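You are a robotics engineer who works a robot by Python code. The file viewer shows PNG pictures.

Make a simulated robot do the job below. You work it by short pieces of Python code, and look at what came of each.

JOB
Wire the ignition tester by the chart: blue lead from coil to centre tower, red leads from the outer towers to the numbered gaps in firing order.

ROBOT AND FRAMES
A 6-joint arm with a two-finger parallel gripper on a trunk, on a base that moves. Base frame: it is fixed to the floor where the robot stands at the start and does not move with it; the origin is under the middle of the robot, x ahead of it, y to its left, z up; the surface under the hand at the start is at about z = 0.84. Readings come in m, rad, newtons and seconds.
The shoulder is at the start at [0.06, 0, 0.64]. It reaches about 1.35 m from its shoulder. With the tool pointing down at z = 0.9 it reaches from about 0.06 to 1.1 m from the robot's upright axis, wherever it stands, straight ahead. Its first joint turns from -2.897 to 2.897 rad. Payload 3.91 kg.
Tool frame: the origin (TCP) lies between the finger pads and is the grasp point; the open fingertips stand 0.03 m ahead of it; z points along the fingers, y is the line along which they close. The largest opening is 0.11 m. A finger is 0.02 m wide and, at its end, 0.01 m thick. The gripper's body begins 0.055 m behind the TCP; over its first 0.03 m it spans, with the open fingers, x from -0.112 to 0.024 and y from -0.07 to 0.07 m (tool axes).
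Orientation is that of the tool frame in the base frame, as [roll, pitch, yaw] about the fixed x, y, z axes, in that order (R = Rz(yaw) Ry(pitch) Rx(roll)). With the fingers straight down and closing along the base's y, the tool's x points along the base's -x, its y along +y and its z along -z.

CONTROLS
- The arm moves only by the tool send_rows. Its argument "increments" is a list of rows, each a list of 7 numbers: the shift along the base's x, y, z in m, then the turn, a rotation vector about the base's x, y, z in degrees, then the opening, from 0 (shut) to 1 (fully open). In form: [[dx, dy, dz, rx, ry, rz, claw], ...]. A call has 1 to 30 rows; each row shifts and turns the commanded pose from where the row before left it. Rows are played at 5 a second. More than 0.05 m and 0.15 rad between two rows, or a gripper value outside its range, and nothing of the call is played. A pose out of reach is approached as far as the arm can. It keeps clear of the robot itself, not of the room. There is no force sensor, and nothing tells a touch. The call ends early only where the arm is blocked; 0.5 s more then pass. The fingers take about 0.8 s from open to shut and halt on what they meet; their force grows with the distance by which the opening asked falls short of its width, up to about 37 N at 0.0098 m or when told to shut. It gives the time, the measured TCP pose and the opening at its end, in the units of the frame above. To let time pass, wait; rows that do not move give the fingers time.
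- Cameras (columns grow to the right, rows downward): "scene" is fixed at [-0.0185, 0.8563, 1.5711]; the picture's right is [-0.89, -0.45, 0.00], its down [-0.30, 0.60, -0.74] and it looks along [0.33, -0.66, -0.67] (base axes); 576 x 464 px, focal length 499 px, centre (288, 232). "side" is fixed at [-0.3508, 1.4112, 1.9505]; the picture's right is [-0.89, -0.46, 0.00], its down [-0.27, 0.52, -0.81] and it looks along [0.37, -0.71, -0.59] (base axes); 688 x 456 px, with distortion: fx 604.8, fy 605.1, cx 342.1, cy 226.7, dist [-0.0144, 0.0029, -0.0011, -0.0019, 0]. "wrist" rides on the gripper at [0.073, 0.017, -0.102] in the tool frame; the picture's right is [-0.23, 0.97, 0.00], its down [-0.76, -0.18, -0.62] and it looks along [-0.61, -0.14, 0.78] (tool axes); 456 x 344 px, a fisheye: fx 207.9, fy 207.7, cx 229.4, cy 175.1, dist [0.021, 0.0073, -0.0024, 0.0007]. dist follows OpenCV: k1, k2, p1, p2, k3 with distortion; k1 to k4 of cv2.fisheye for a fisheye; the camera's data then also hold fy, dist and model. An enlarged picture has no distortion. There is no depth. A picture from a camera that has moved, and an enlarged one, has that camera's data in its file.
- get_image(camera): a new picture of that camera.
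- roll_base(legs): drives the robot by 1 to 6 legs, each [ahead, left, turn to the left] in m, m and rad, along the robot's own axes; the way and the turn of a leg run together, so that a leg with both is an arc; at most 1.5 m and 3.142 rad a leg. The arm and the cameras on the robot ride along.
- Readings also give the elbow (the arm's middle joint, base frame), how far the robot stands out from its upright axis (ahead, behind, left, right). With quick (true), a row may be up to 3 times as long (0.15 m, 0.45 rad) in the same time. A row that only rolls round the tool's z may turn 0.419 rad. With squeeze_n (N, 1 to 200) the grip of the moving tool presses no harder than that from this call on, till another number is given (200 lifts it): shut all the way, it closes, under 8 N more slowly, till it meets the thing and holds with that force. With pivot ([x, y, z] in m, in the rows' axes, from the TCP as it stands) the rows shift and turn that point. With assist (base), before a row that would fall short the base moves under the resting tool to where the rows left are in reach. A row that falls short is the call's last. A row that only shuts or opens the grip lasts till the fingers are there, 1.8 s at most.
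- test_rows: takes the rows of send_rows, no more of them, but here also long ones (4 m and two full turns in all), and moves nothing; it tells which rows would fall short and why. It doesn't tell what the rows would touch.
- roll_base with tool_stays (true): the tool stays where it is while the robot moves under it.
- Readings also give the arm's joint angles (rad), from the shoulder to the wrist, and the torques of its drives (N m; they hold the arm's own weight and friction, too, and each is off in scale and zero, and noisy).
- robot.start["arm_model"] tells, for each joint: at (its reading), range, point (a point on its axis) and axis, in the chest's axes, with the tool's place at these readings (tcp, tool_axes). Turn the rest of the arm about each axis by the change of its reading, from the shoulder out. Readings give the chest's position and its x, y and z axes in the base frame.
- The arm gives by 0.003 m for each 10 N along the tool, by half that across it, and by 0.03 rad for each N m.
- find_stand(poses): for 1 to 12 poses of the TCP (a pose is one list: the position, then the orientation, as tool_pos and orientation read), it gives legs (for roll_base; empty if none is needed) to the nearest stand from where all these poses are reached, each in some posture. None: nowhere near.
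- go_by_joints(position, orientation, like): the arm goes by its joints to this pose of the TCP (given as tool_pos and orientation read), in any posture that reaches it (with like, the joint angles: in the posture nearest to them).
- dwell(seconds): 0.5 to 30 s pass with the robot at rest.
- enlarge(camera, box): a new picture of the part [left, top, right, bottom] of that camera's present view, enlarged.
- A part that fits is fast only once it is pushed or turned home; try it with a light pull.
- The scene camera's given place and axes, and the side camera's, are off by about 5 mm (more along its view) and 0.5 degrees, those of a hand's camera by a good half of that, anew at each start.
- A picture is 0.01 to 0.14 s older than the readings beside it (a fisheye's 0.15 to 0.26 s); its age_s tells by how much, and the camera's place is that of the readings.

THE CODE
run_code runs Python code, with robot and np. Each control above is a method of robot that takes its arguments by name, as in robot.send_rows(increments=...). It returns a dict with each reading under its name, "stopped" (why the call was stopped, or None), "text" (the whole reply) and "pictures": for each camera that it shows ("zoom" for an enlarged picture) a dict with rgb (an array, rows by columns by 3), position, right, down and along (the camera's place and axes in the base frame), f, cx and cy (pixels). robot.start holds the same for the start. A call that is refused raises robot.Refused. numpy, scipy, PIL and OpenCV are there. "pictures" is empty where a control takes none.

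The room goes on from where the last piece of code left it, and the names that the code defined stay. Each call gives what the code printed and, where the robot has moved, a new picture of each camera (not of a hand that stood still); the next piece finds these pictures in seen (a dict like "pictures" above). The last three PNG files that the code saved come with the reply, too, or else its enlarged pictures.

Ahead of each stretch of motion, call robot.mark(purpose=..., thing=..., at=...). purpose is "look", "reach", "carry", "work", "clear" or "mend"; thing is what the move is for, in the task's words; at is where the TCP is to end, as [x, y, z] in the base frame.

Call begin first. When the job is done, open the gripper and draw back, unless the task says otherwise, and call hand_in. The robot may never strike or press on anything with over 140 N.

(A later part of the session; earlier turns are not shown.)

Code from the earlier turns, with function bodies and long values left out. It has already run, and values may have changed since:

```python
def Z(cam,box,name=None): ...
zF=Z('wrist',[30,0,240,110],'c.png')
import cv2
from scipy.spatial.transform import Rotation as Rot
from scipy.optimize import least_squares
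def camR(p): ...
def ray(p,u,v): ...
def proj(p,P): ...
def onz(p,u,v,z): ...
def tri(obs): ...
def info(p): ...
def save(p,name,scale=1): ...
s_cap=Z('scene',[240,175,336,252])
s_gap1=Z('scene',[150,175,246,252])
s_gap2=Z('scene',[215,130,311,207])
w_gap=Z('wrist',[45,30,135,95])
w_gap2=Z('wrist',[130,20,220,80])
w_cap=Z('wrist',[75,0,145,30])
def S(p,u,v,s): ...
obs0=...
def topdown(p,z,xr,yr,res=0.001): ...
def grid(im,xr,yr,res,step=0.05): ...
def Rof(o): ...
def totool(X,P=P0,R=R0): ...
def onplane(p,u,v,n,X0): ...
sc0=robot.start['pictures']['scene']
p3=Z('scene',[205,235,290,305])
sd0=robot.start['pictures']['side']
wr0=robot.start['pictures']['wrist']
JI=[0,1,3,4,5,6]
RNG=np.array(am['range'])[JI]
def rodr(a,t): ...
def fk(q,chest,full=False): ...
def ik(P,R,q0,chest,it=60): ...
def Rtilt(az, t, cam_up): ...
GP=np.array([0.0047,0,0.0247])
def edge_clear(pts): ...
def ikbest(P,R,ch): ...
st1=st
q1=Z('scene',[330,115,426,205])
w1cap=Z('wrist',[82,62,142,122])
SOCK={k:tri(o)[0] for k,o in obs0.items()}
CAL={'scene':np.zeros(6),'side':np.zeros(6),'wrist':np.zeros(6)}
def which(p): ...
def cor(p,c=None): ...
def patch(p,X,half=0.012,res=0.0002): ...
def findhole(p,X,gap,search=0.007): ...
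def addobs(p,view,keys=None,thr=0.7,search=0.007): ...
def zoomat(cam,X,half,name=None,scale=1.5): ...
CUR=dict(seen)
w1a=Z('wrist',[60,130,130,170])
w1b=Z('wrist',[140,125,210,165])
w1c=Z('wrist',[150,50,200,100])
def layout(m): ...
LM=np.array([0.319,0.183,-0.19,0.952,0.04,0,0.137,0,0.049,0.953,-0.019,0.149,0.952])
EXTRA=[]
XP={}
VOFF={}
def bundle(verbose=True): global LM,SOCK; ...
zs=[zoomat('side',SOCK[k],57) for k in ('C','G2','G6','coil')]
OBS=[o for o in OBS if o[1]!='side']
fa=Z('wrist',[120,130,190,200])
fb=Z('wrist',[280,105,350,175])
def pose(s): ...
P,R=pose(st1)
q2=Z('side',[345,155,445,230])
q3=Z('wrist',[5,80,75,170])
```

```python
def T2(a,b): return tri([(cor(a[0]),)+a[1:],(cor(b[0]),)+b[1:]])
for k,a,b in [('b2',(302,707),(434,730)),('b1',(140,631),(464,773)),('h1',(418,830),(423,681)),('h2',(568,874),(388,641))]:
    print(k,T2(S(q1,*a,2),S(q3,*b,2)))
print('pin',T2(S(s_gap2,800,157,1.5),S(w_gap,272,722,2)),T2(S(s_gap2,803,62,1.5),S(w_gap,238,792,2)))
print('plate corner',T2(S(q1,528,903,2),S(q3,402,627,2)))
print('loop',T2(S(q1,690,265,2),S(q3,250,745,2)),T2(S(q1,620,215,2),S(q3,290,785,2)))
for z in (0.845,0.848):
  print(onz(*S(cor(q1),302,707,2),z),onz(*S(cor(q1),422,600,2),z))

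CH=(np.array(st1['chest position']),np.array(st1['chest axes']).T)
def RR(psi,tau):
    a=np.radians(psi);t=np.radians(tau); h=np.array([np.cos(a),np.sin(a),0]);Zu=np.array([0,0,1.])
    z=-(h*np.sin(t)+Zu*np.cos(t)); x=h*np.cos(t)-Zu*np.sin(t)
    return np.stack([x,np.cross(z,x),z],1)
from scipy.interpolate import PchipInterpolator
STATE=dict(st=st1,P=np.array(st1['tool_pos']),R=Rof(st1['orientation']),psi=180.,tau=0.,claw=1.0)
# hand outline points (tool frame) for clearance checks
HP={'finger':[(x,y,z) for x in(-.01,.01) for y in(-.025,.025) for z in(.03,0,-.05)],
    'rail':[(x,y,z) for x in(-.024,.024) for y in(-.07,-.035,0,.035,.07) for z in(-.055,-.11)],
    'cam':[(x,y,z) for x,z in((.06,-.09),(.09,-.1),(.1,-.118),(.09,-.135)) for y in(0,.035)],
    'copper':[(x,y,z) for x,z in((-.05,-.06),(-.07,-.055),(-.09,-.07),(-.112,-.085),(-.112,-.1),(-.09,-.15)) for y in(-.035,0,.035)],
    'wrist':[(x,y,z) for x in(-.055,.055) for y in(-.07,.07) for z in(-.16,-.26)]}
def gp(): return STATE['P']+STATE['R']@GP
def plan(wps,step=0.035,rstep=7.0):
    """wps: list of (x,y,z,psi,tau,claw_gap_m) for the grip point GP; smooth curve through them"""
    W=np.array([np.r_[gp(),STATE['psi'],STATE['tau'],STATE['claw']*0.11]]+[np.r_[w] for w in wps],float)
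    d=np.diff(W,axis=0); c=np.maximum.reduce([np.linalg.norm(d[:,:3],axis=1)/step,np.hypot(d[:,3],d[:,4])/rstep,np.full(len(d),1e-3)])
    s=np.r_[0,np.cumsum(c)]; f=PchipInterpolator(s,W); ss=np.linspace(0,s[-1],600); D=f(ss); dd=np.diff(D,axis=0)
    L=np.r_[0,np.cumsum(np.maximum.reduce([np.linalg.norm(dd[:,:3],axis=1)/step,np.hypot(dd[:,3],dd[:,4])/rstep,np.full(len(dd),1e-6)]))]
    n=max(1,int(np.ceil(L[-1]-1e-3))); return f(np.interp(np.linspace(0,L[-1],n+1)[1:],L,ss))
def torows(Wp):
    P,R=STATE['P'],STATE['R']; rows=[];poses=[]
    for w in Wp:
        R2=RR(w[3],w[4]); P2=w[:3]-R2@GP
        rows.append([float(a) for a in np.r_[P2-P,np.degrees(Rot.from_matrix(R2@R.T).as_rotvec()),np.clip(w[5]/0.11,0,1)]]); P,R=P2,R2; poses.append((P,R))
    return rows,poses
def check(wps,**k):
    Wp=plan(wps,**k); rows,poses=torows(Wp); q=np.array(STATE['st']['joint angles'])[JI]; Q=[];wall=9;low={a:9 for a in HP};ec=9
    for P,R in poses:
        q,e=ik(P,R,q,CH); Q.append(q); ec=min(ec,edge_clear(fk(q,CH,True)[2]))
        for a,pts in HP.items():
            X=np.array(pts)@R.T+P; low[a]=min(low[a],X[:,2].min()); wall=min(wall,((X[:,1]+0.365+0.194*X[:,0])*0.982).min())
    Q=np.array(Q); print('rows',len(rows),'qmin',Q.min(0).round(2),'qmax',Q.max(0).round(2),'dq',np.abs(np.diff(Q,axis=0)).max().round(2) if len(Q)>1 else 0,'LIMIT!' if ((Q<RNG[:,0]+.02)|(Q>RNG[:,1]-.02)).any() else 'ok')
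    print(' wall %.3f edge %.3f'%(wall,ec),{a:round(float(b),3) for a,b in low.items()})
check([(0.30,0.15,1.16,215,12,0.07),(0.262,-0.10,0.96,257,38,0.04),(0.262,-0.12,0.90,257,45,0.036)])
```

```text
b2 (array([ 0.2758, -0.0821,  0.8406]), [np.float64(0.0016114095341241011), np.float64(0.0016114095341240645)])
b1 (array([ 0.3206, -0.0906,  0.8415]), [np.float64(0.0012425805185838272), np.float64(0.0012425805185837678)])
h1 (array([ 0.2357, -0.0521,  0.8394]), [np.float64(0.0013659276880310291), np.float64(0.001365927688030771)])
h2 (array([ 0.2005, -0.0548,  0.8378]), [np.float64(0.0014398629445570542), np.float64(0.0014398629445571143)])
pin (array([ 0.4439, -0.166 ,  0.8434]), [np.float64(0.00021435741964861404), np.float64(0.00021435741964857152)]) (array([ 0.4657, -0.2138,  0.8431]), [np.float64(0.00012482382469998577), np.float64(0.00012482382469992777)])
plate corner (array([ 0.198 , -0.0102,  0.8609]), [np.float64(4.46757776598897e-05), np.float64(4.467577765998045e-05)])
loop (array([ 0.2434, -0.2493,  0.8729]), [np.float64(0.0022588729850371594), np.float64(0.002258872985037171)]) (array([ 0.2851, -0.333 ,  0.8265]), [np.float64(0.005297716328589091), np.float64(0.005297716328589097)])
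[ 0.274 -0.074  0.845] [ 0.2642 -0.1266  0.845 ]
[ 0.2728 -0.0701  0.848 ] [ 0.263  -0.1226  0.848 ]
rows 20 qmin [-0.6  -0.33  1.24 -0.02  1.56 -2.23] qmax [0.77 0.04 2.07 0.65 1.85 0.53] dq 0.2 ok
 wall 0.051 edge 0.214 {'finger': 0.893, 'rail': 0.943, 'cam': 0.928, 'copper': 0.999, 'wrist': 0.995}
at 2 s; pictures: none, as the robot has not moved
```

```python
def go(wps,squeeze=None,quiet=False,**k):
    Wp=plan(wps,**k); rows,poses=torows(Wp); n=len(rows); nch=int(np.ceil(n/30)); i=0
    for c in range(nch):
        j=int(round(n*(c+1)/nch)); kw={} if squeeze is None else {'squeeze_n':squeeze}
        s=robot.send_rows(increments=rows[i:j],**kw); i=j
        STATE.update(st=s,P=poses[j-1][0],R=poses[j-1][1],psi=Wp[j-1][3],tau=Wp[j-1][4],claw=rows[j-1][6])
        if s['pictures']: CUR.update(s['pictures'])
        if s['stopped']: print('STOPPED',s['stopped'],s['text']); raise RuntimeError('stopped')
    if not quiet: rep()
    return s
def mgp():
    P,R=pose(STATE['st']); return P+R@GP
def rep():
    s=STATE['st'];P,R=pose(s)
    print('t',s['t'],'gp',mgp(),'err mm',((mgp()-gp())*1000).round(1),'rot',np.degrees(Rot.from_matrix(R@STATE['R'].T).as_rotvec()).round(2),'gap',s['finger_gap'],'tq',s['joint torques'])
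def tcp_of(w): return [round(float(a),4) for a in np.array(w[:3])-RR(w[3],w[4])@GP]
w=[(0.31,0.2,1.16,210,8,0.08),(0.275,-0.04,1.04,252,20,0.06)]
check(w)
robot.mark(purpose='reach',thing='blue lead',at=tcp_of((0.268,-0.115,0.845,259,45)))
go(w); print(STATE['st']['text'])
```

```text
rows 15 qmin [-0.6  -0.31  1.24 -0.02  1.56 -1.71] qmax [0.45 0.04 1.86 0.35 1.85 0.53] dq 0.19 ok
 wall 0.219 edge 0.214 {'finger': 1.033, 'rail': 1.108, 'cam': 1.128, 'copper': 1.138, 'wrist': 1.196}
t 6.4 gp [ 0.2743 -0.0389  1.0412] err mm [-0.7  1.1  1.2] rot [ 0.35 -0.02 -0.03] gap 0.0601 tq [-1.24, -4.7, 2.95, -26.8, 0.63, 0.58, -0.13]
t: 6.4
tool_pos: [0.273, -0.0429, 1.066]
orientation: [3.14, 0.355, -1.886]
finger_gap: 0.0601
joint angles: [0.454, -0.271, 0.0, 1.859, 0.351, 1.602, -1.709]
joint torques: [-1.24, -4.7, 2.95, -26.8, 0.63, 0.58, -0.13]
elbow: [-0.2423, 0.1296, 1.2235]
joints allow a turn about the tool's z of: [4.712, -1.222]
robot x, y, heading: [-0.1992, 0.0795, -0.003]
stands out: [0.551, 0.305, 0.305, 0.305]
chest position: [-0.1392, 0.0801, 0.6389]
chest axes: [[1.0, -0.0018, -0.0016], [0.0018, 1.0, 0.0003], [0.0016, -0.0003, 1.0]]
at 6 s; pictures: scene, wrist, side
```

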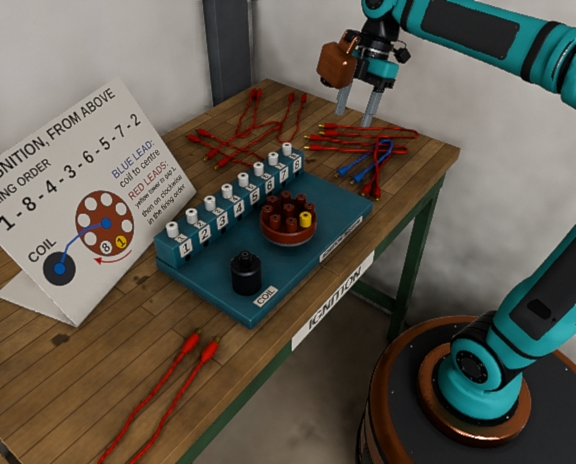

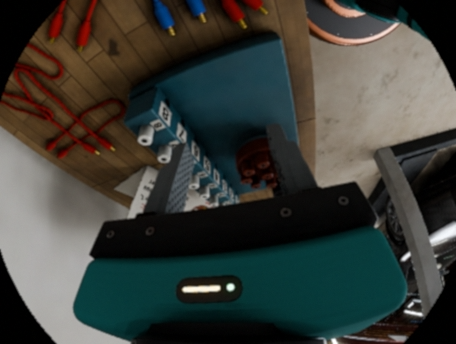

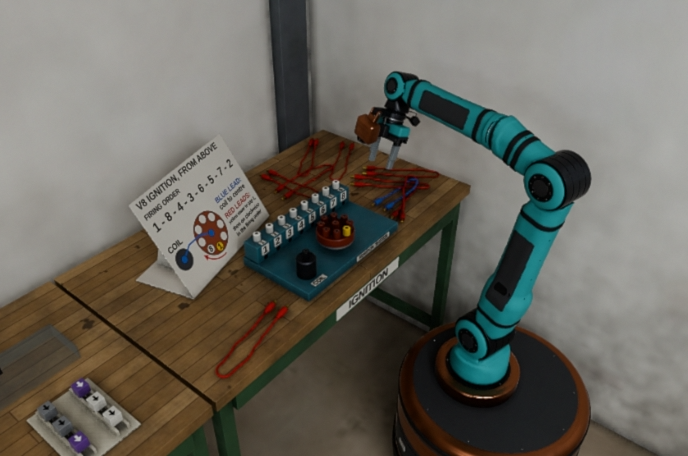

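```python
st2=STATE['st']
w2a=Z('wrist',[225,130,295,200]); w2b=Z('wrist',[125,110,195,180]); w2c=Z('wrist',[150,0,275,50]); w2d=Z('wrist',[170,150,240,220])
for p in (w2a,w2b,w2d): print(addobs(p,'w2',thr=0.8,search=0.012))
bundle()
save(w2a,'a.png',2);save(w2b,'b.png',2);save(w2c,'c.png',2)
```

```text
[('C', 0.91, [1.1, 11.7]), ('T3', 0.88, [1.2, 12.0]), ('T4', 0.9, [1.5, 11.9]), ('T5', 0.93, [1.6, 11.6]), ('T6', 0.95, [1.5, 11.4]), ('T7', 0.94, [1.0, 11.4])]
[('G7', 0.95, [3.0, 9.2]), ('G8', 0.95, [2.9, 8.5])]
[('G3', 0.94, [3.1, 11.9]), ('G4', 0.94, [3.1, 11.3]), ('G5', 0.94, [3.1, 10.7])]
layout [ 0.3122  0.1817 -0.1909  0.9492  0.041  -0.0003  0.1399  0.      0.05    0.9463 -0.0201  0.1499  0.9492]
sd [0.0011 0.0009 0.0016 0.0021 0.0001 0.0008 0.0003 0.0001 0.0001 0.0021 0.0001 0.0004 0.0021]
{'scene': array([ 0.0042,  0.0022,  0.0062, -0.0013,  0.0024, -0.0074]), 'side': array([ 0.0001, -0.0004, -0.0009,  0.0033,  0.0008, -0.0029]), 'wrist': array([ 0.0005,  0.0001, -0.0053,  0.0015, -0.0004,  0.002 ])}
sd wrist [0.001  0.0016 0.002  0.0013 0.0015 0.0014]
{'scene': 0.1, 'w0': 0.36, 'w1': 0.19, 'side': 0.2, 'w2': 0.31}
{'w0': [0.0, 0.1, -0.6, 0.5, -0.6, -0.4], 'w1': [-0.1, 0.2, 0.2, -0.1, 0.2, 0.1], 'w2': [0.0, -0.3, 0.2, -0.2, 0.3, 0.6]}
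{}
at 6 s; pictures: a.png, b.png, c.png
```

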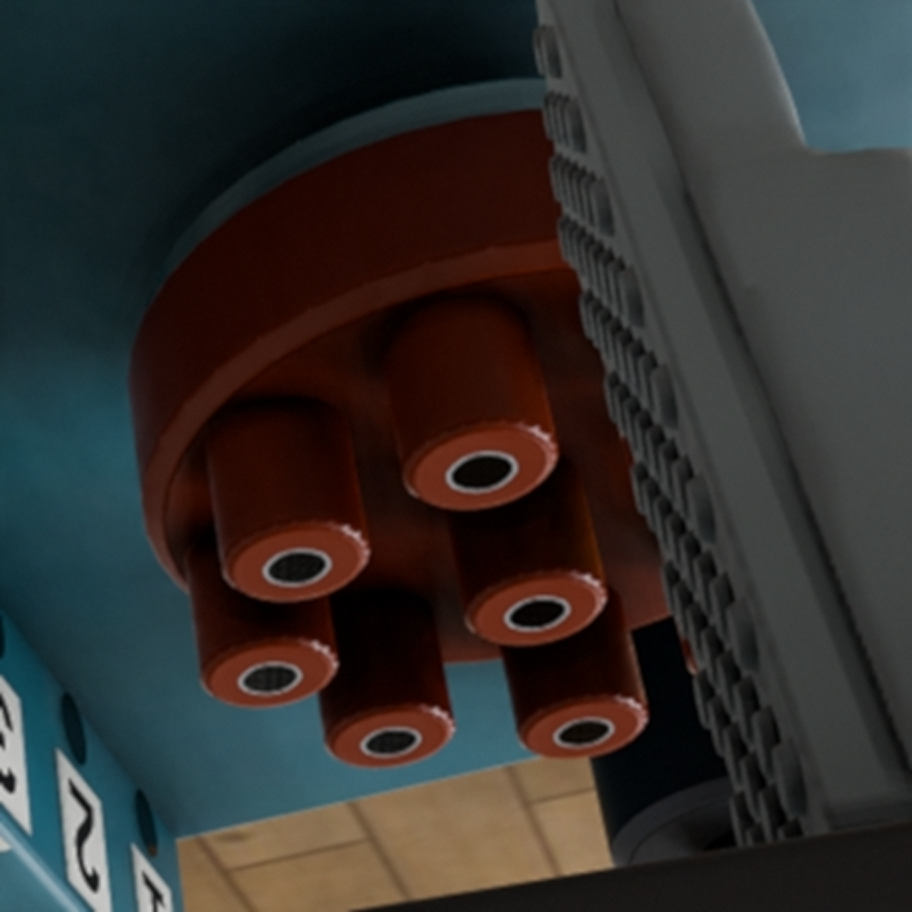

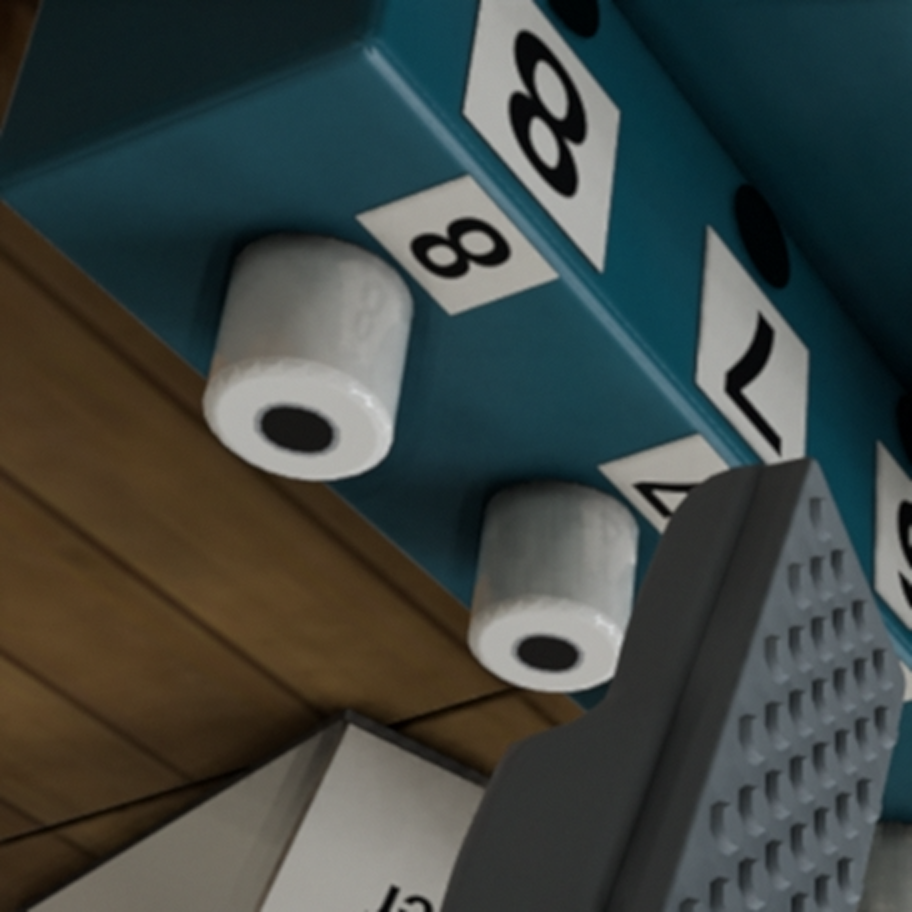

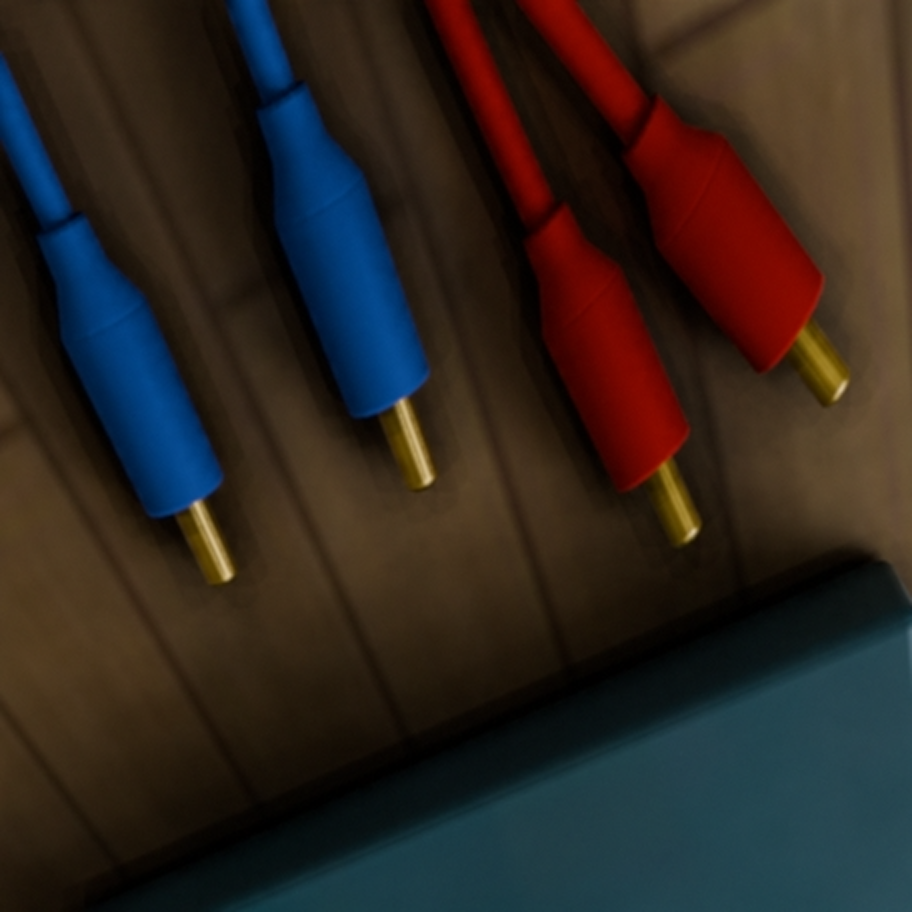

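```python
# finger-pad corners as extra constraints on the wrist mount: (picture, tool pose, sign x, y of pad, uv)
FING=[(info(fa),pose(st1),1,-.055,S(fa,531,279,2)[1:]),(info(fa),pose(st1),-1,-.055,S(fa,645,495,2)[1:]),
      (info(fb),pose(st1),1,.055,S(fb,231,273,2)[1:]),(info(fb),pose(st1),-1,.055,S(fb,237,530,2)[1:]),
      (info(w2b),pose(st2),1,-.03005,S(w2b,812,459,2)[1:])]
FP=np.array([0.0095,0.,0.0298])
def bundle(verbose=True):
    global LM,SOCK,FP
    allo=OBS+EXTRA
    views=sorted({o[1] for o in allo}-{'scene','side'}); xk=sorted({o[2] for o in EXTRA})
    def unpack(x):
        cal={'scene':x[13:19],'side':x[19:25],'wrist':x[25:31]}
        vo={v:x[34+6*i:40+6*i] for i,v in enumerate(views)}; n=34+6*len(views)
        return x[:13],cal,x[31:34],vo,{k:x[n+3*i:n+3*i+3] for i,k in enumerate(xk)}
    groups={}
    for p,v,k,uv in allo: g=groups.setdefault((v,p['f'],p['cx'],p['cy']),[p,v,[],[]]); g[2].append(k); g[3].append(uv)
    def res(x,split=False):
        m,cal,fp,vo,xp=unpack(x); D=layout(m); D.update(xp); r=[];per={}
        for p,v,ks,uvs in groups.values():
            c=cal[v] if v in cal else cal['wrist']+vo[v]
            e=(proj(cor(p,c),np.array([D[k] for k in ks]))-np.array(uvs))/np.array([[1.5 if k in xp else 0.5] for k in ks]); r.append(e.ravel()); per.setdefault(v,[]).extend(e.ravel())
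        for p,(P,R),sx,y,uv in FING:
            e=(proj(cor(p,cal['wrist']),P+R@np.array([sx*fp[0],y+np.sign(y)*fp[1],fp[2]]))[0]-uv)/1.5; r.append(e); per.setdefault('fing',[]).extend(e)
        if split: return per
        r.append((fp-np.array([.0097,0,.0298]))/np.array([.0005,.0006,.0005]))
        r.append((m[[4,5,6,7,8,10,11]]-np.array([.041,0,.14,0,.05,-.02,.15]))/np.array([.0002,.001,.0002,.0002,.00005,.0002,.0002]))
        for k,s in (('scene',1),('side',1),('wrist',0.55)): r.append(cal[k]/(s*np.array([.004,.004,.008,.007,.007,.007])))
        for v in views: r.append(vo[v]/np.array([.0004]*3+[.0015]*3))
        return np.concatenate(r)
    x0=np.concatenate([LM,CAL['scene'],CAL['side'],CAL['wrist'],FP]+[VOFF.get(v,np.zeros(6)) for v in views]+[XP[k] for k in xk])
    s=least_squares(res,x0,x_scale=0.001,loss='soft_l1',f_scale=2)
    LM,cal,FP,vo,xp=unpack(s.x); CAL.update(cal); VOFF.update(vo); XP.update(xp); SOCK=layout(LM)
    sd=np.sqrt(np.diag(np.linalg.inv(s.jac.T@s.jac)))
    if verbose:
        print('layout',LM,'sd',sd[:4]);print(CAL,FP);print('sd wrist',sd[25:31])
        print({v:round(float(np.std(e)),2) for v,e in res(s.x,True).items()}); print({v:(o*1000).round(1).tolist() for v,o in vo.items()})
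bundle()
PROF=dict(pin=0.015,rp=0.0033,body=0.041,rb=0.0085,tap=0.049,rn=0.0044,end=0.053)
TH=np.linspace(0,2*np.pi,48,endpoint=False)
def basis(a):
    e=np.cross(a,[0.3,0.5,0.81]); e/=np.linalg.norm(e); return e,np.cross(a,e)
def rings(tip,a,lst):
    e,f=basis(a); return np.concatenate([tip-a*s+r*(np.outer(np.cos(TH),e)+np.outer(np.sin(TH),f)) for s,r in lst])
def hulls(p,tip,a,pr=None):
    pr=pr or PROF; out={}
    for k,l in dict(pin=[(0,pr['rp']*0.8),(0.0008,pr['rp']),(pr['pin'],pr['rp'])],body=[(pr['pin'],pr['rb']),(pr['body'],pr['rb']),(pr['tap'],pr['rn'])],neck=[(pr['tap'],pr['rn']),(pr['end'],pr['rn'])]).items():
        uv=proj(p,rings(tip,a,l)); out[k]=uv[cv2.convexHull(uv.astype(np.float32),returnPoints=False)[:,0]]
    return out
def sdist(h,pts):
    d=np.roll(h,-1,0)-h; L=np.linalg.norm(d,axis=1); ok=L>1e-6; n=np.stack([d[:,1],-d[:,0]],1)[ok]/L[ok,None]; h=h[ok]
    if ((h.mean(0)-h)*n).sum(1).mean()>0: n=-n
    D=pts@n.T-(h*n).sum(1); i=D.argmax(1); return D[np.arange(len(pts)),i],n[i]
def samp(h,N):
    c=np.vstack([h,h[:1]]); s=np.r_[0,np.cumsum(np.linalg.norm(np.diff(c,axis=0),axis=1))]; t=np.linspace(0,s[-1],N,endpoint=False)
    return np.stack([np.interp(t,s,c[:,0]),np.interp(t,s,c[:,1])],1)
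def chan(p,kind):
    im=cv2.GaussianBlur(p['rgb'].astype(np.float32),(0,0),0.8); R,G,B=im[...,0],im[...,1],im[...,2]
    if kind=='red': return np.clip(R-1.7*G,-15,None)
    if kind=='blue': return np.clip(B-R-np.clip(G-0.6*B,0,None)*2,-10,None)
    return np.minimum(np.clip(np.minimum(R,1.25*G)-0.6*B,0,None),110)
def edges(p,tip,a,col,w,mask=None):
    H=hulls(p,tip,a); px=p['f']/np.dot(tip-p['position'],p['along']); out={}
    for k,kind,N,others in (('body',col,110,['neck']),('pin','gold',36,['body'])):
        pts=samp(H[k],N); _,n=sdist(H[k],pts); keep=np.ones(N,bool)
        for o in others: keep&=sdist(H[o],pts)[0]>0.0006*px
        if mask is not None: keep&=mask(p,pts)
        t=np.linspace(-w,w,41)*px; X=pts[:,None,:]+t[None,:,None]*n[:,None,:]
        v=cv2.remap(chan(p,kind),X[...,0].astype(np.float32),X[...,1].astype(np.float32),cv2.INTER_LINEAR,borderMode=cv2.BORDER_REPLICATE)
        g=-np.gradient(v,axis=1); j=g.argmax(1); keep&=(j>0)&(j<40)&((v.max(1)-v[:,-8:].mean(1))>14)
        gw=np.clip(g-0.5*g.max(1,keepdims=True),0,None)*(np.abs(np.arange(41)[None]-j[:,None])<8); tt=(gw*t).sum(1)/(gw.sum(1)+1e-9)
        out[k]=(pts+tt[:,None]*n)[keep]
    return out,px
def fitplug(pics,par,x0,col,ws=(0.004,0.002,0.0012),mask=None,prior=None):
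    pics=[cor(p) for p in pics]; x=np.array(x0,float)
    for w in ws:
        E=[edges(p,*par(x),col,w,mask) for p in pics]
        def res(x):
            r=[]
            for p,(e,px) in zip(pics,E):
                H=hulls(p,*par(x))
                for k in e:
                    if len(e[k]): r.append(sdist(H[k],e[k])[0]/px*1000)
            if prior is not None: r.append(prior(x))
            return np.concatenate(r)
        s=least_squares(res,x,loss='cauchy',f_scale=0.3,x_scale=[0.001 if abs(v)<5 else 1 for v in x],diff_step=None); x=s.x
    return x,float(np.median(np.abs(s.fun))),E
def par5(x):
    az,el=np.radians(x[3]-1000),np.radians(x[4]-1000); return x[:3],np.array([np.cos(az)*np.cos(el),np.sin(az)*np.cos(el),np.sin(el)])
def draw(p,tip,a,E=None,scale=2,crop=None,extra=()):
    p=cor(p); im=cv2.resize(p['rgb'],None,fx=scale,fy=scale,interpolation=cv2.INTER_CUBIC); f=lambda uv:((np.array(uv)+.5)*scale-.5)
    H=hulls(p,tip,a)
    for h in H.values(): cv2.polylines(im,[np.round(f(h)*8).astype(np.int32)],True,(0,255,0),1,cv2.LINE_AA,3)
    for X,r in extra: cv2.polylines(im,[np.round(f(proj(p,rings(np.array(X),np.array([0,0,-1.]),[(0,r)])))*8).astype(np.int32)],True,(0,255,255),1,cv2.LINE_AA,3)
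    if E:
        for e in E[0].values():
            for u in f(e): cv2.circle(im,(int(round(u[0])),int(round(u[1]))),1,(255,255,0),-1)
    if crop:
        c=f(np.vstack(list(H.values())).mean(0)).astype(int); im=np.pad(im,((crop,crop),(crop,crop),(0,0)))[c[1]:c[1]+2*crop,c[0]:c[0]+2*crop]
    return im
def row(ims):
    h=max(i.shape[0] for i in ims); return np.hstack([np.pad(i,((0,h-i.shape[0]),(0,4),(0,0))) for i in ims])
ims=[]
for nm,col,ta,tb in [('b2','blue',(423,487),(283,97)),('b1','blue',(222,581),(60,226)),('h1','red',(688,541),(545,217))]:
    t=onz(*S(cor(w2c),*ta,2),0.848); n=onz(*S(cor(w2c),*tb,2),0.848); az=np.degrees(np.arctan2(*(t-n)[1::-1]))
    x,e,E=fitplug([q1,w2c],par5,np.r_[t,az+1000,1000],col); print(nm,x[:3],x[3:]-1000,e,np.linalg.norm(t-n))
    ims.append(row([draw(p,*par5(x),Ei,2,230) for p,Ei in zip([q1,w2c],E)]))
save(np.vstack(ims),'a.png')
```

```text
layout [ 0.3113  0.1813 -0.189   0.949   0.041  -0.0003  0.14    0.      0.05    0.9462 -0.02    0.15    0.949 ] sd [0.0005 0.0004 0.0013 0.0008]
{'scene': array([ 0.0064,  0.0026,  0.0054, -0.0011,  0.0011, -0.0086]), 'side': array([ 0.0034,  0.0002, -0.0023,  0.0035, -0.0005, -0.0039]), 'wrist': array([ 0.0005, -0.0008, -0.0061,  0.0013,  0.0007, -0.0005])} [0.0099 0.0004 0.0299]
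sd wrist [0.0003 0.0004 0.0009 0.0012 0.0014 0.0012]
{'scene': 0.11, 'w0': 0.35, 'w1': 0.21, 'side': 0.2, 'w2': 0.3, 'fing': 2.85}
{'w0': [0.1, 0.1, -0.5, 0.4, -0.7, 0.3], 'w1': [-0.3, 0.2, 0.3, 0.3, -0.2, 0.8], 'w2': [0.0, -0.1, 0.3, -0.4, 0.6, 1.5]}
b2 [ 0.2734 -0.075   0.8467] [78.1284 -0.4669] 0.1643042077083758 0.0526444711501749
b1 [ 0.319  -0.0848  0.8462] [74.533  -0.2218] 0.1840529877611105 0.05255624642612737
h1 [ 0.2308 -0.0398  0.85  ] [92.6228  5.0373] 0.1652954864140051 0.05463470996143172
at 6 s; pictures: a.png
```

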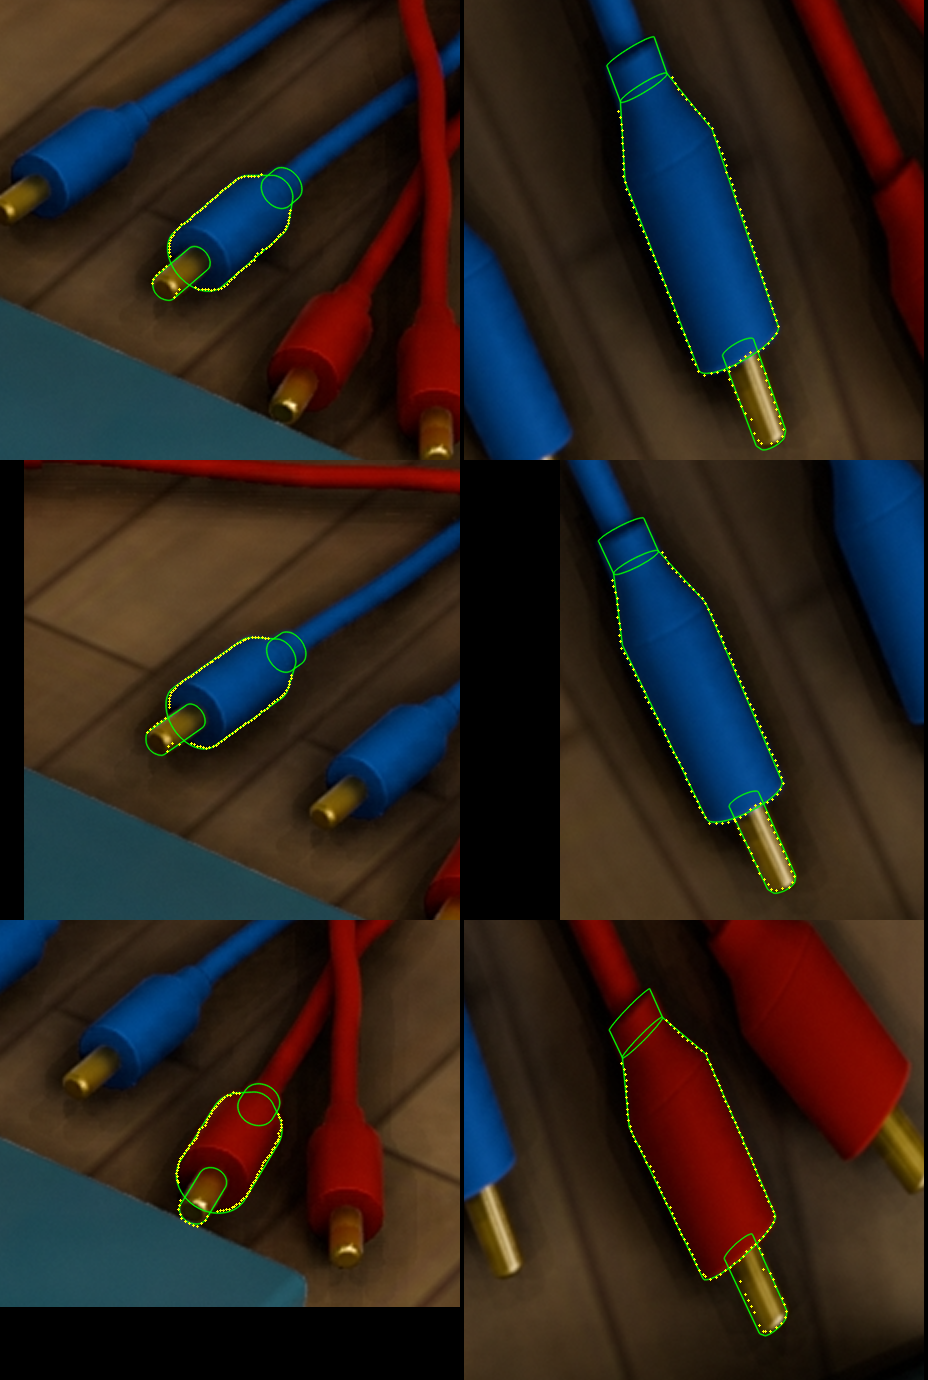

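```python
for p,(P,R),sx,y,uv in FING:
    print(sx,y,(proj(cor(p),P+R@np.array([sx*FP[0],y+np.sign(y)*FP[1],FP[2]]))[0]-uv).round(1), R.T@(p['position']-P), p['f'])
xs=[np.r_[0.2734,-0.075,0.8467,1078.1,999.5],np.r_[0.319,-0.0848,0.8462,1074.5,999.8]]
pics=[cor(q1),cor(w2c)]
Es=[[edges(p,*par5(x),'blue',0.0012) for p in pics] for x in xs]
ks=['pin','rp','body','rb','tap']
def res(y):
    pr=dict(PROF); pr.update({k:y[10+i] for i,k in enumerate(ks)}); r=[]
    for j in range(2):
        for p,(e,px) in zip(pics,Es[j]):
            H=hulls(p,*par5(y[5*j:5*j+5]),pr)
            for k in e: r.append(sdist(H[k],e[k])[0]/px*1000)
    return np.concatenate(r)
y0=np.r_[xs[0],xs[1],[PROF[k] for k in ks]]
s=least_squares(res,y0,loss='cauchy',f_scale=0.3,x_scale=[0.001 if abs(v)<5 else 1 for v in y0]); print(s.x)
```

```text
1 -0.055 [-2.5 -1.1] [ 0.0729  0.0172 -0.103 ] 1156.8
-1 -0.055 [0.1 3.5] [ 0.0729  0.0172 -0.103 ] 1156.8
1 0.055 [ 0.3 -2.1] [ 0.0729  0.0172 -0.103 ] 1064.7
-1 0.055 [-1.2 -3.9] [ 0.0729  0.0172 -0.103 ] 1064.7
1 -0.03005 [10.4  6.5] [ 0.0748  0.0172 -0.1046] 1146.2
[   0.2732   -0.0755    0.8468 1078.2129  999.8628    0.3187   -0.0852    0.8468 1074.7917 1000.6494    0.0145    0.0032    0.0404    0.0086    0.0485]
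at 6 s; pictures: none, as the robot has not moved
```

```python
PROF.update(pin=0.0147,rp=0.0032,body=0.0407,rb=0.0086,tap=0.0487)
for i in range(3):
    r=robot.enlarge(camera='wrist',box=[125,110,195,180]); p=r['pictures']['zoom']
    print(r.keys() if i==0 else '', r.get('t'), r.get('tool_pos'), r.get('orientation'), p['position'],p['along'])
print(r['text'])
print(st2['tool_pos'],st2['orientation'],st2['pictures']['wrist']['position'],st2['pictures']['wrist']['along'],w2b['position'],w2b['along'],w2c['position'],seen['wrist']['position'])
for s in (robot.start,st1,st2):
    P,R=pose(s); p=s['pictures']['wrist']; print(R.T@(p['position']-P), (camR(p)@R).ravel())
```

```text
dict_keys(['stopped', 'text', '5.51 times; it has an f, cx and cy of its own', 'pictures']) None None None [ 0.2238 -0.1389  1.1381] [ 0.3958  0.7541 -0.5241]
 None None None [ 0.2238 -0.1389  1.1381] [ 0.3958  0.7541 -0.5241]
 None None None [ 0.2238 -0.1389  1.1381] [ 0.3958  0.7541 -0.5241]
5.51 times; it has an f, cx and cy of its own
Traceback (most recent call last):
  File "code22", line 7, in <module>
    print(st2['tool_pos'],st2['orientation'],st2['pictures']['wrist']['position'],st2['pictures']['wrist']['along'],w2b['position'],w2b['along'],w2c['position'],seen['wrist']['position'])
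                                             ~~~~~~~~~~~~~~~^^^^^^^^^
KeyError: 'wrist'
at 6 s; pictures: 052_zoom.png, 053_zoom.png, 054_zoom.png
```

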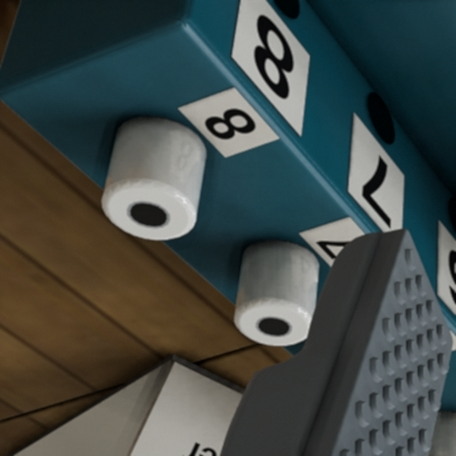

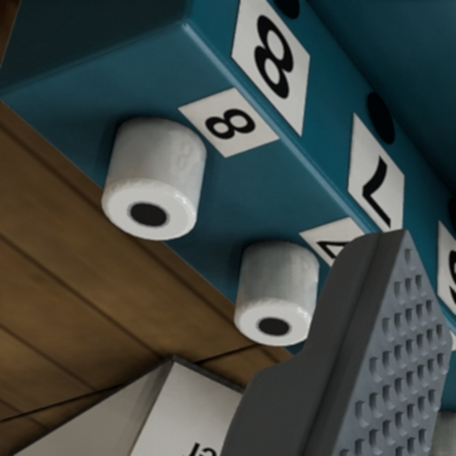

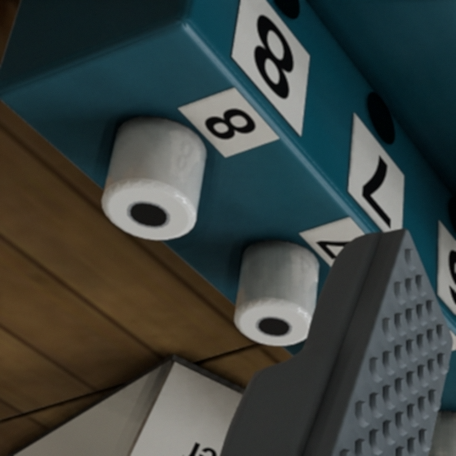

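```python
g=robot.get_image(camera='wrist'); print(g['text'], g.keys())
pw=g['pictures']['wrist']
for s,p in ((robot.start,wr0),(st1,fa),(st2,pw),(st2,seen['wrist'])):
    P,R=pose(s); print(R.T@(p['position']-P), (camR(p)@R).ravel())
print(st2['pictures'].keys())
```

```text
taken dict_keys(['stopped', 'text', 'taken', 'pictures'])
[ 0.0739  0.0171 -0.1017] [-0.2287  0.9734 -0.0012 -0.7617 -0.1797 -0.6225 -0.6062 -0.1414  0.7826]
[ 0.0729  0.0172 -0.103 ] [-0.2283  0.9736 -0.0006 -0.7606 -0.1787 -0.624  -0.6077 -0.1421  0.7814]
[ 0.0748  0.0172 -0.1046] [-0.2283  0.9736  0.0023 -0.7627 -0.1773 -0.6219 -0.6051 -0.1438  0.783 ]
[ 0.0748  0.0172 -0.1046] [-0.2283  0.9736  0.0023 -0.7627 -0.1773 -0.6219 -0.6051 -0.1438  0.783 ]
dict_keys([])
at 6 s; pictures: none, as the robot has not moved
```

```python
s=robot.dwell(seconds=0.5); print(s['text'])
pw=robot.get_image(camera='wrist')['pictures']['wrist']; print(pw['position'],pw['along'])
P,R=pose(s); print(R.T@(pw['position']-P), (camR(pw)@R).ravel(), STATE['P'])
for t in (st2,s):
    print(fk(np.array(t['joint angles'])[JI],(np.array(t['chest position']),np.array(t['chest axes']).T))[0])
```

```text
t: 6.9
tool_pos: [0.2732, -0.043, 1.0659]
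orientation: [3.138, 0.355, -1.886]
finger_gap: 0.0601
joint angles: [0.454, -0.271, 0.0, 1.859, 0.351, 1.602, -1.709]
joint torques: [-1.47, -5.31, 3.52, -27.37, 0.54, 0.6, -0.07]
elbow: [-0.2423, 0.1296, 1.2235]
robot x, y, heading: [-0.1992, 0.0795, -0.003]
stands out: [0.551, 0.305, 0.305, 0.305]
chest position: [-0.1392, 0.0801, 0.6389]
chest axes: [[1.0, -0.0018, -0.0016], [0.0018, 1.0, 0.0003], [0.0016, -0.0003, 1.0]]
[ 0.2239 -0.1389  1.138 ] [ 0.3957  0.7541 -0.5242]
[ 0.0748  0.0175 -0.1045] [-0.2284  0.9735  0.0041 -0.7627 -0.1762 -0.6222 -0.6051 -0.1452  0.7828] [ 0.2738 -0.0438  1.0648]
[ 0.2701 -0.0449  1.068 ]
[ 0.2701 -0.0449  1.068 ]
at 7 s; pictures: scene, wrist, side
```

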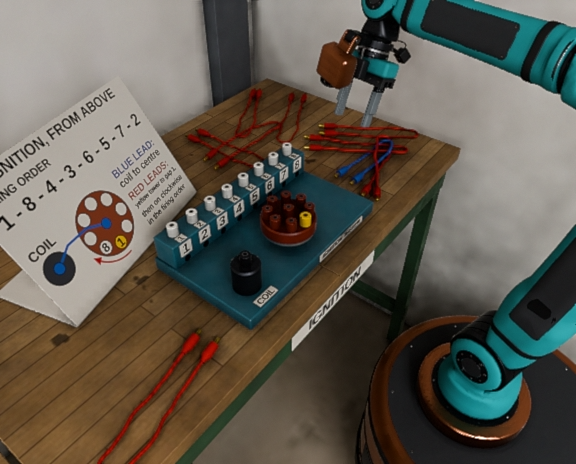

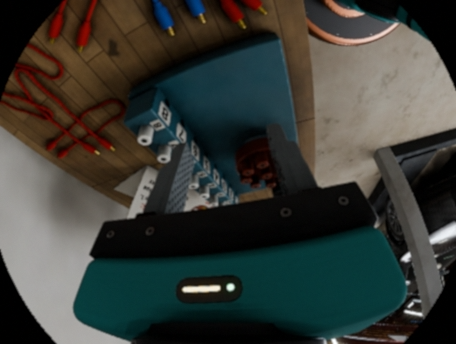

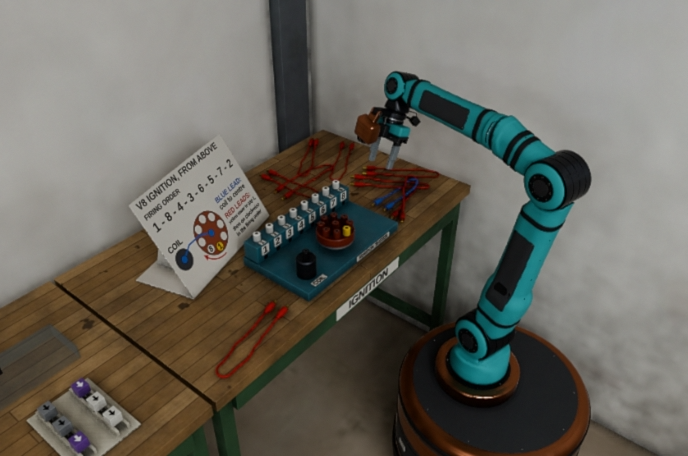

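```python
MP=np.array([0.0734,0.0171,-0.1022]); MR=np.array([[-0.2284,0.9735,0],[-0.7617,-0.1787,-0.6228],[-0.6063,-0.1423,0.7824]]); U_,_,V_=np.linalg.svd(MR); MR=U_@V_
def tie(p,PR):
    q=dict(p); P,R=PR; q['given']=p.get('given',(p['position'],camR(p))); q['position']=P+R@MP; q['right'],q['down'],q['along']=MR@R.T; q['PR']=PR; return q
VP={'w0':pose(robot.start),'w1':pose(st1),'w2':((pose(st2)[0]+pose(s)[0])/2,Rof([3.139,0.355,-1.886]))}
OBS_given=list(OBS)
OBS=[(tie(p,VP[v]) if v in VP else p,v,k,uv) for p,v,k,uv in OBS]
FING=[(tie(p,PR),PR,sx,y,uv) for p,PR,sx,y,uv in FING]
bundle()
for p,(P,R),sx,y,uv in FING:
    print(sx,y,(proj(cor(p),P+R@np.array([sx*FP[0],y+np.sign(y)*FP[1],FP[2]]))[0]-uv).round(1))
w2c=tie(w2c,VP['w2'])
for x0 in xs:
    x,e,E=fitplug([q1,w2c],par5,x0,'blue'); print(x[:3],x[3:]-1000,e)
```

```text
layout [ 0.3113  0.1821 -0.1891  0.9502  0.041   0.0001  0.14    0.0001  0.05    0.9473 -0.0201  0.15    0.9502] sd [0.0005 0.0004 0.0013 0.0008]
{'scene': array([ 0.0061,  0.0016,  0.0042, -0.0017,  0.0011, -0.009 ]), 'side': array([ 0.0031, -0.0013, -0.0035,  0.0029, -0.0006, -0.0043]), 'wrist': array([ 0.0005,  0.0003, -0.0078,  0.0008,  0.0013, -0.0001])} [0.0098 0.0007 0.0298]
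sd wrist [0.0003 0.0004 0.0008 0.0012 0.0014 0.0012]
{'scene': 0.09, 'w0': 0.31, 'w1': 0.25, 'side': 0.2, 'w2': 0.31, 'fing': 1.19}
{'w0': [0.1, -0.8, -0.1, 1.4, 0.6, 1.8], 'w1': [0.1, 0.4, 0.4, -1.0, 0.7, 0.9], 'w2': [-0.1, 0.2, -0.3, 0.1, -1.0, -0.4]}
1 -0.055 [-0.8  0.6]
-1 -0.055 [0.8 3.5]
1 0.055 [ 0.2 -0.1]
-1 0.055 [-1.3 -4. ]
1 -0.03005 [ 0.7 -0.2]
[ 0.2728 -0.0734  0.8488] [78.0323 -0.2477] 0.12248254772173242
[ 0.3176 -0.0829  0.8496] [75.3957  1.942 ] 0.1520881463332765
at 7 s; pictures: none, as the robot has not moved
```

```python
SG=0.0335
def dirv(az): return np.array([np.cos(np.radians(az)),np.sin(np.radians(az)),0])
tip=np.array([0.273,-0.0742,0.848]); az=78.1
G=tip-dirv(az)*SG; psi=az+180
w=[(*(G-dirv(az)*0.004+[0,0,0.05]),psi,43,0.036),(*(G+[0,0,0.015]),psi,45,0.034)]
check(w); go(w); go([(*G,psi,45,0.034)],step=0.008)
def WZ(box,name=None,scale=2):
    p=tie(Z('wrist',box),pose(STATE['st']))
    if name: save(p,name,scale)
    return p
wz=WZ([185,95,275,185],'a.png')
sz=zoomat('scene',G,40,'b.png')
```

```text
rows 6 qmin [ 0.54 -0.24  1.9   0.43  1.57 -2.26] qmax [ 0.74 -0.08  2.12  0.65  1.63 -1.85] dq 0.12 ok
 wall 0.066 edge 0.232 {'finger': 0.856, 'rail': 0.906, 'cam': 0.891, 'copper': 0.962, 'wrist': 0.958}
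t 8.7 gp [ 0.2652 -0.1099  0.8645] err mm [-0.9 -2.9  1.5] rot [ 0.42  0.14 -0.03] gap 0.0341 tq [-1.79, -12.53, 2.25, -25.16, 0.84, 1.31, 0.0]
t 9.6 gp [ 0.2646 -0.1087  0.8495] err mm [-1.5 -1.7  1.5] rot [ 0.31  0.17 -0.15] gap 0.0341 tq [-1.53, -13.24, 2.65, -22.81, 0.77, 1.37, -0.04]
at 10 s; pictures: scene, wrist, side, a.png, b.png
```

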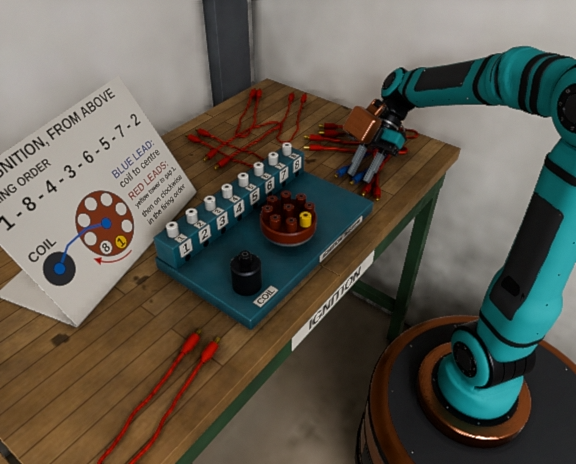

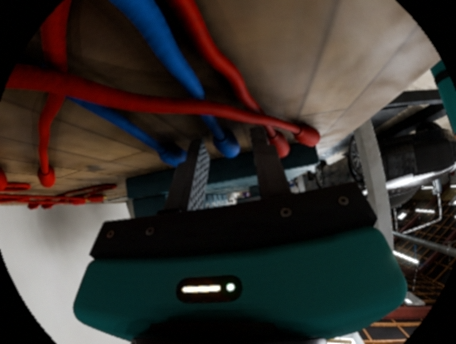

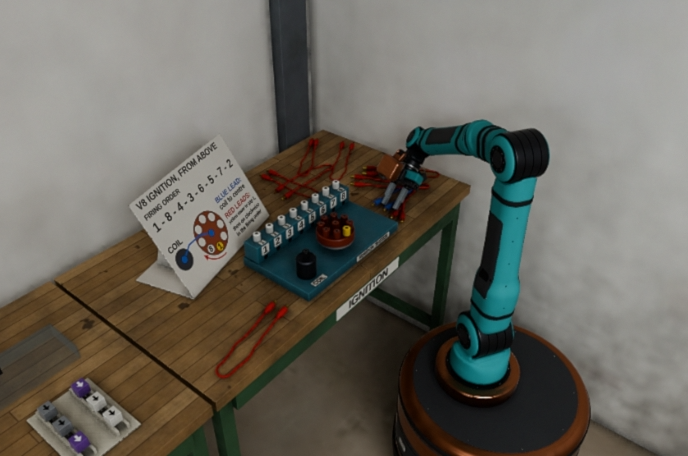

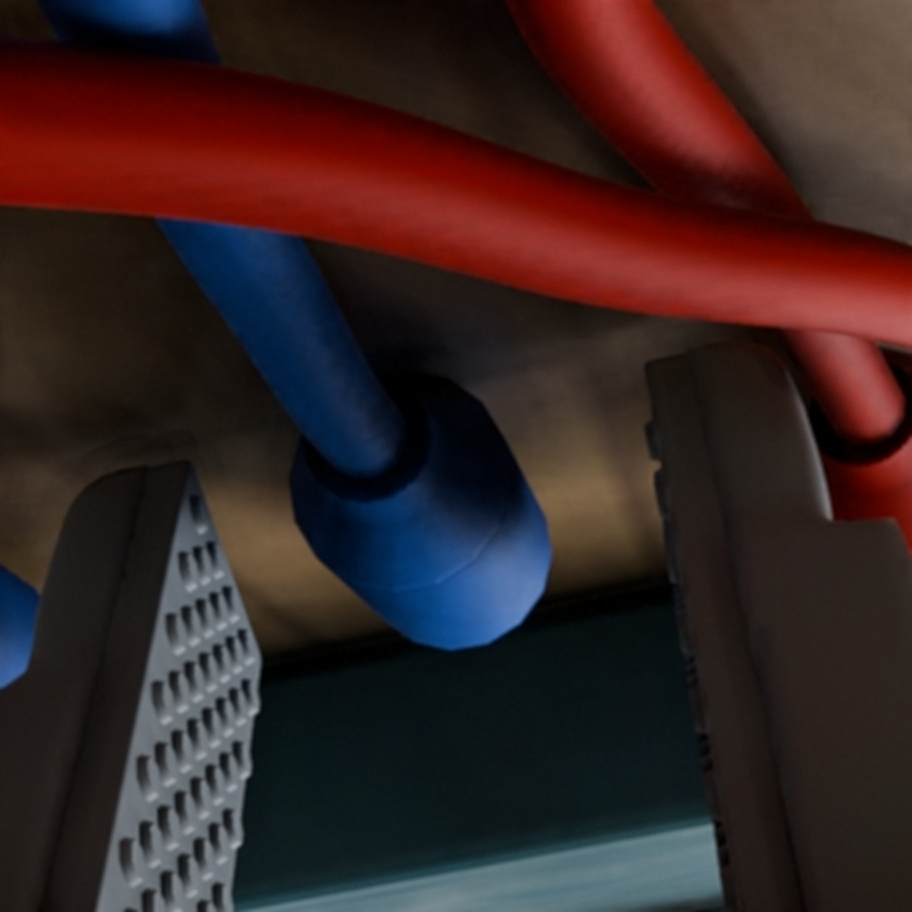

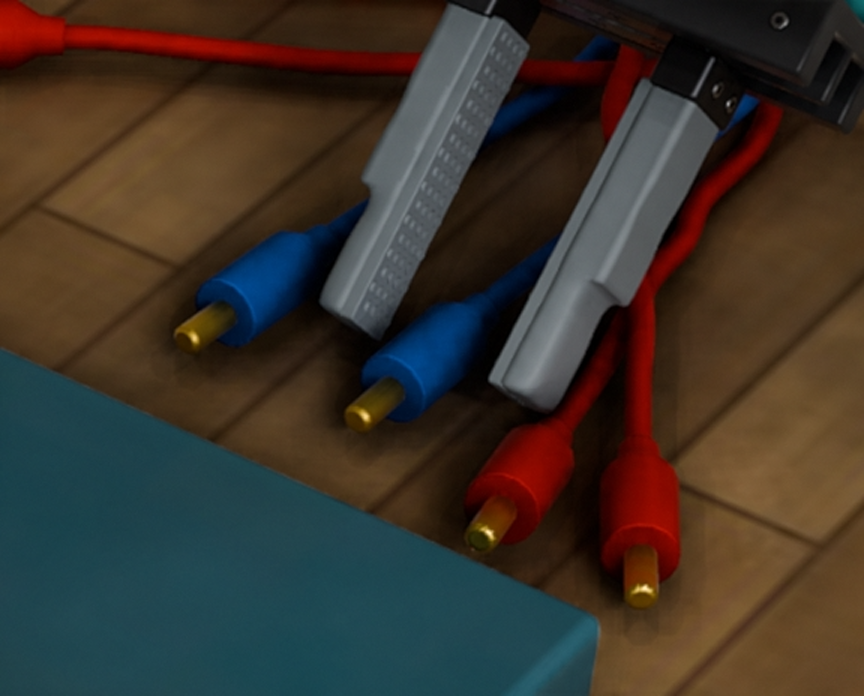

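```python
x,e,E=fitplug([sz,wz],par5,np.r_[tip,az+1000,1000],'blue'); P,R=pose(STATE['st']); t,a=par5(x)
print(x[:3],x[3:]-1000,e,'in tool: grip pt',R.T@(t-a*SG-P),R.T@a)
FING+= [(info(wz),pose(STATE['st']),1,-.01705,S(wz,190,461,2)[1:]),(info(wz),pose(STATE['st']),1,.01705,S(wz,647,364,2)[1:])]
G2=G+np.array([0.0008,0.001,-0.0015])
go([(*G2,psi,45,0.030)]); go([(*G2,psi,45,0.0)])
wz=WZ([185,95,275,185],'a.png')
sz=zoomat('scene',G,40,'b.png')
```

```text
[ 0.2732 -0.0742  0.8481] [77.2341 -0.7937] 0.16643485489359822 in tool: grip pt [ 0.004  -0.0008  0.0268] [-0.6939 -0.0126  0.7199]
t 10.3 gp [ 0.266  -0.1081  0.8478] err mm [-0.9 -2.2  1.3] rot [0.04 0.02 0.05] gap 0.0305 tq [-1.4, -12.96, 1.38, -24.27, 0.78, 1.38, -0.05]
t 10.9 gp [ 0.2656 -0.1085  0.8477] err mm [-1.3 -2.6  1.2] rot [ 0.05  0.06 -0.02] gap 0.0149 tq [-1.95, -12.7, 3.55, -24.81, 0.85, 1.21, 0.09]
at 11 s; pictures: scene, wrist, side, a.png, b.png
```

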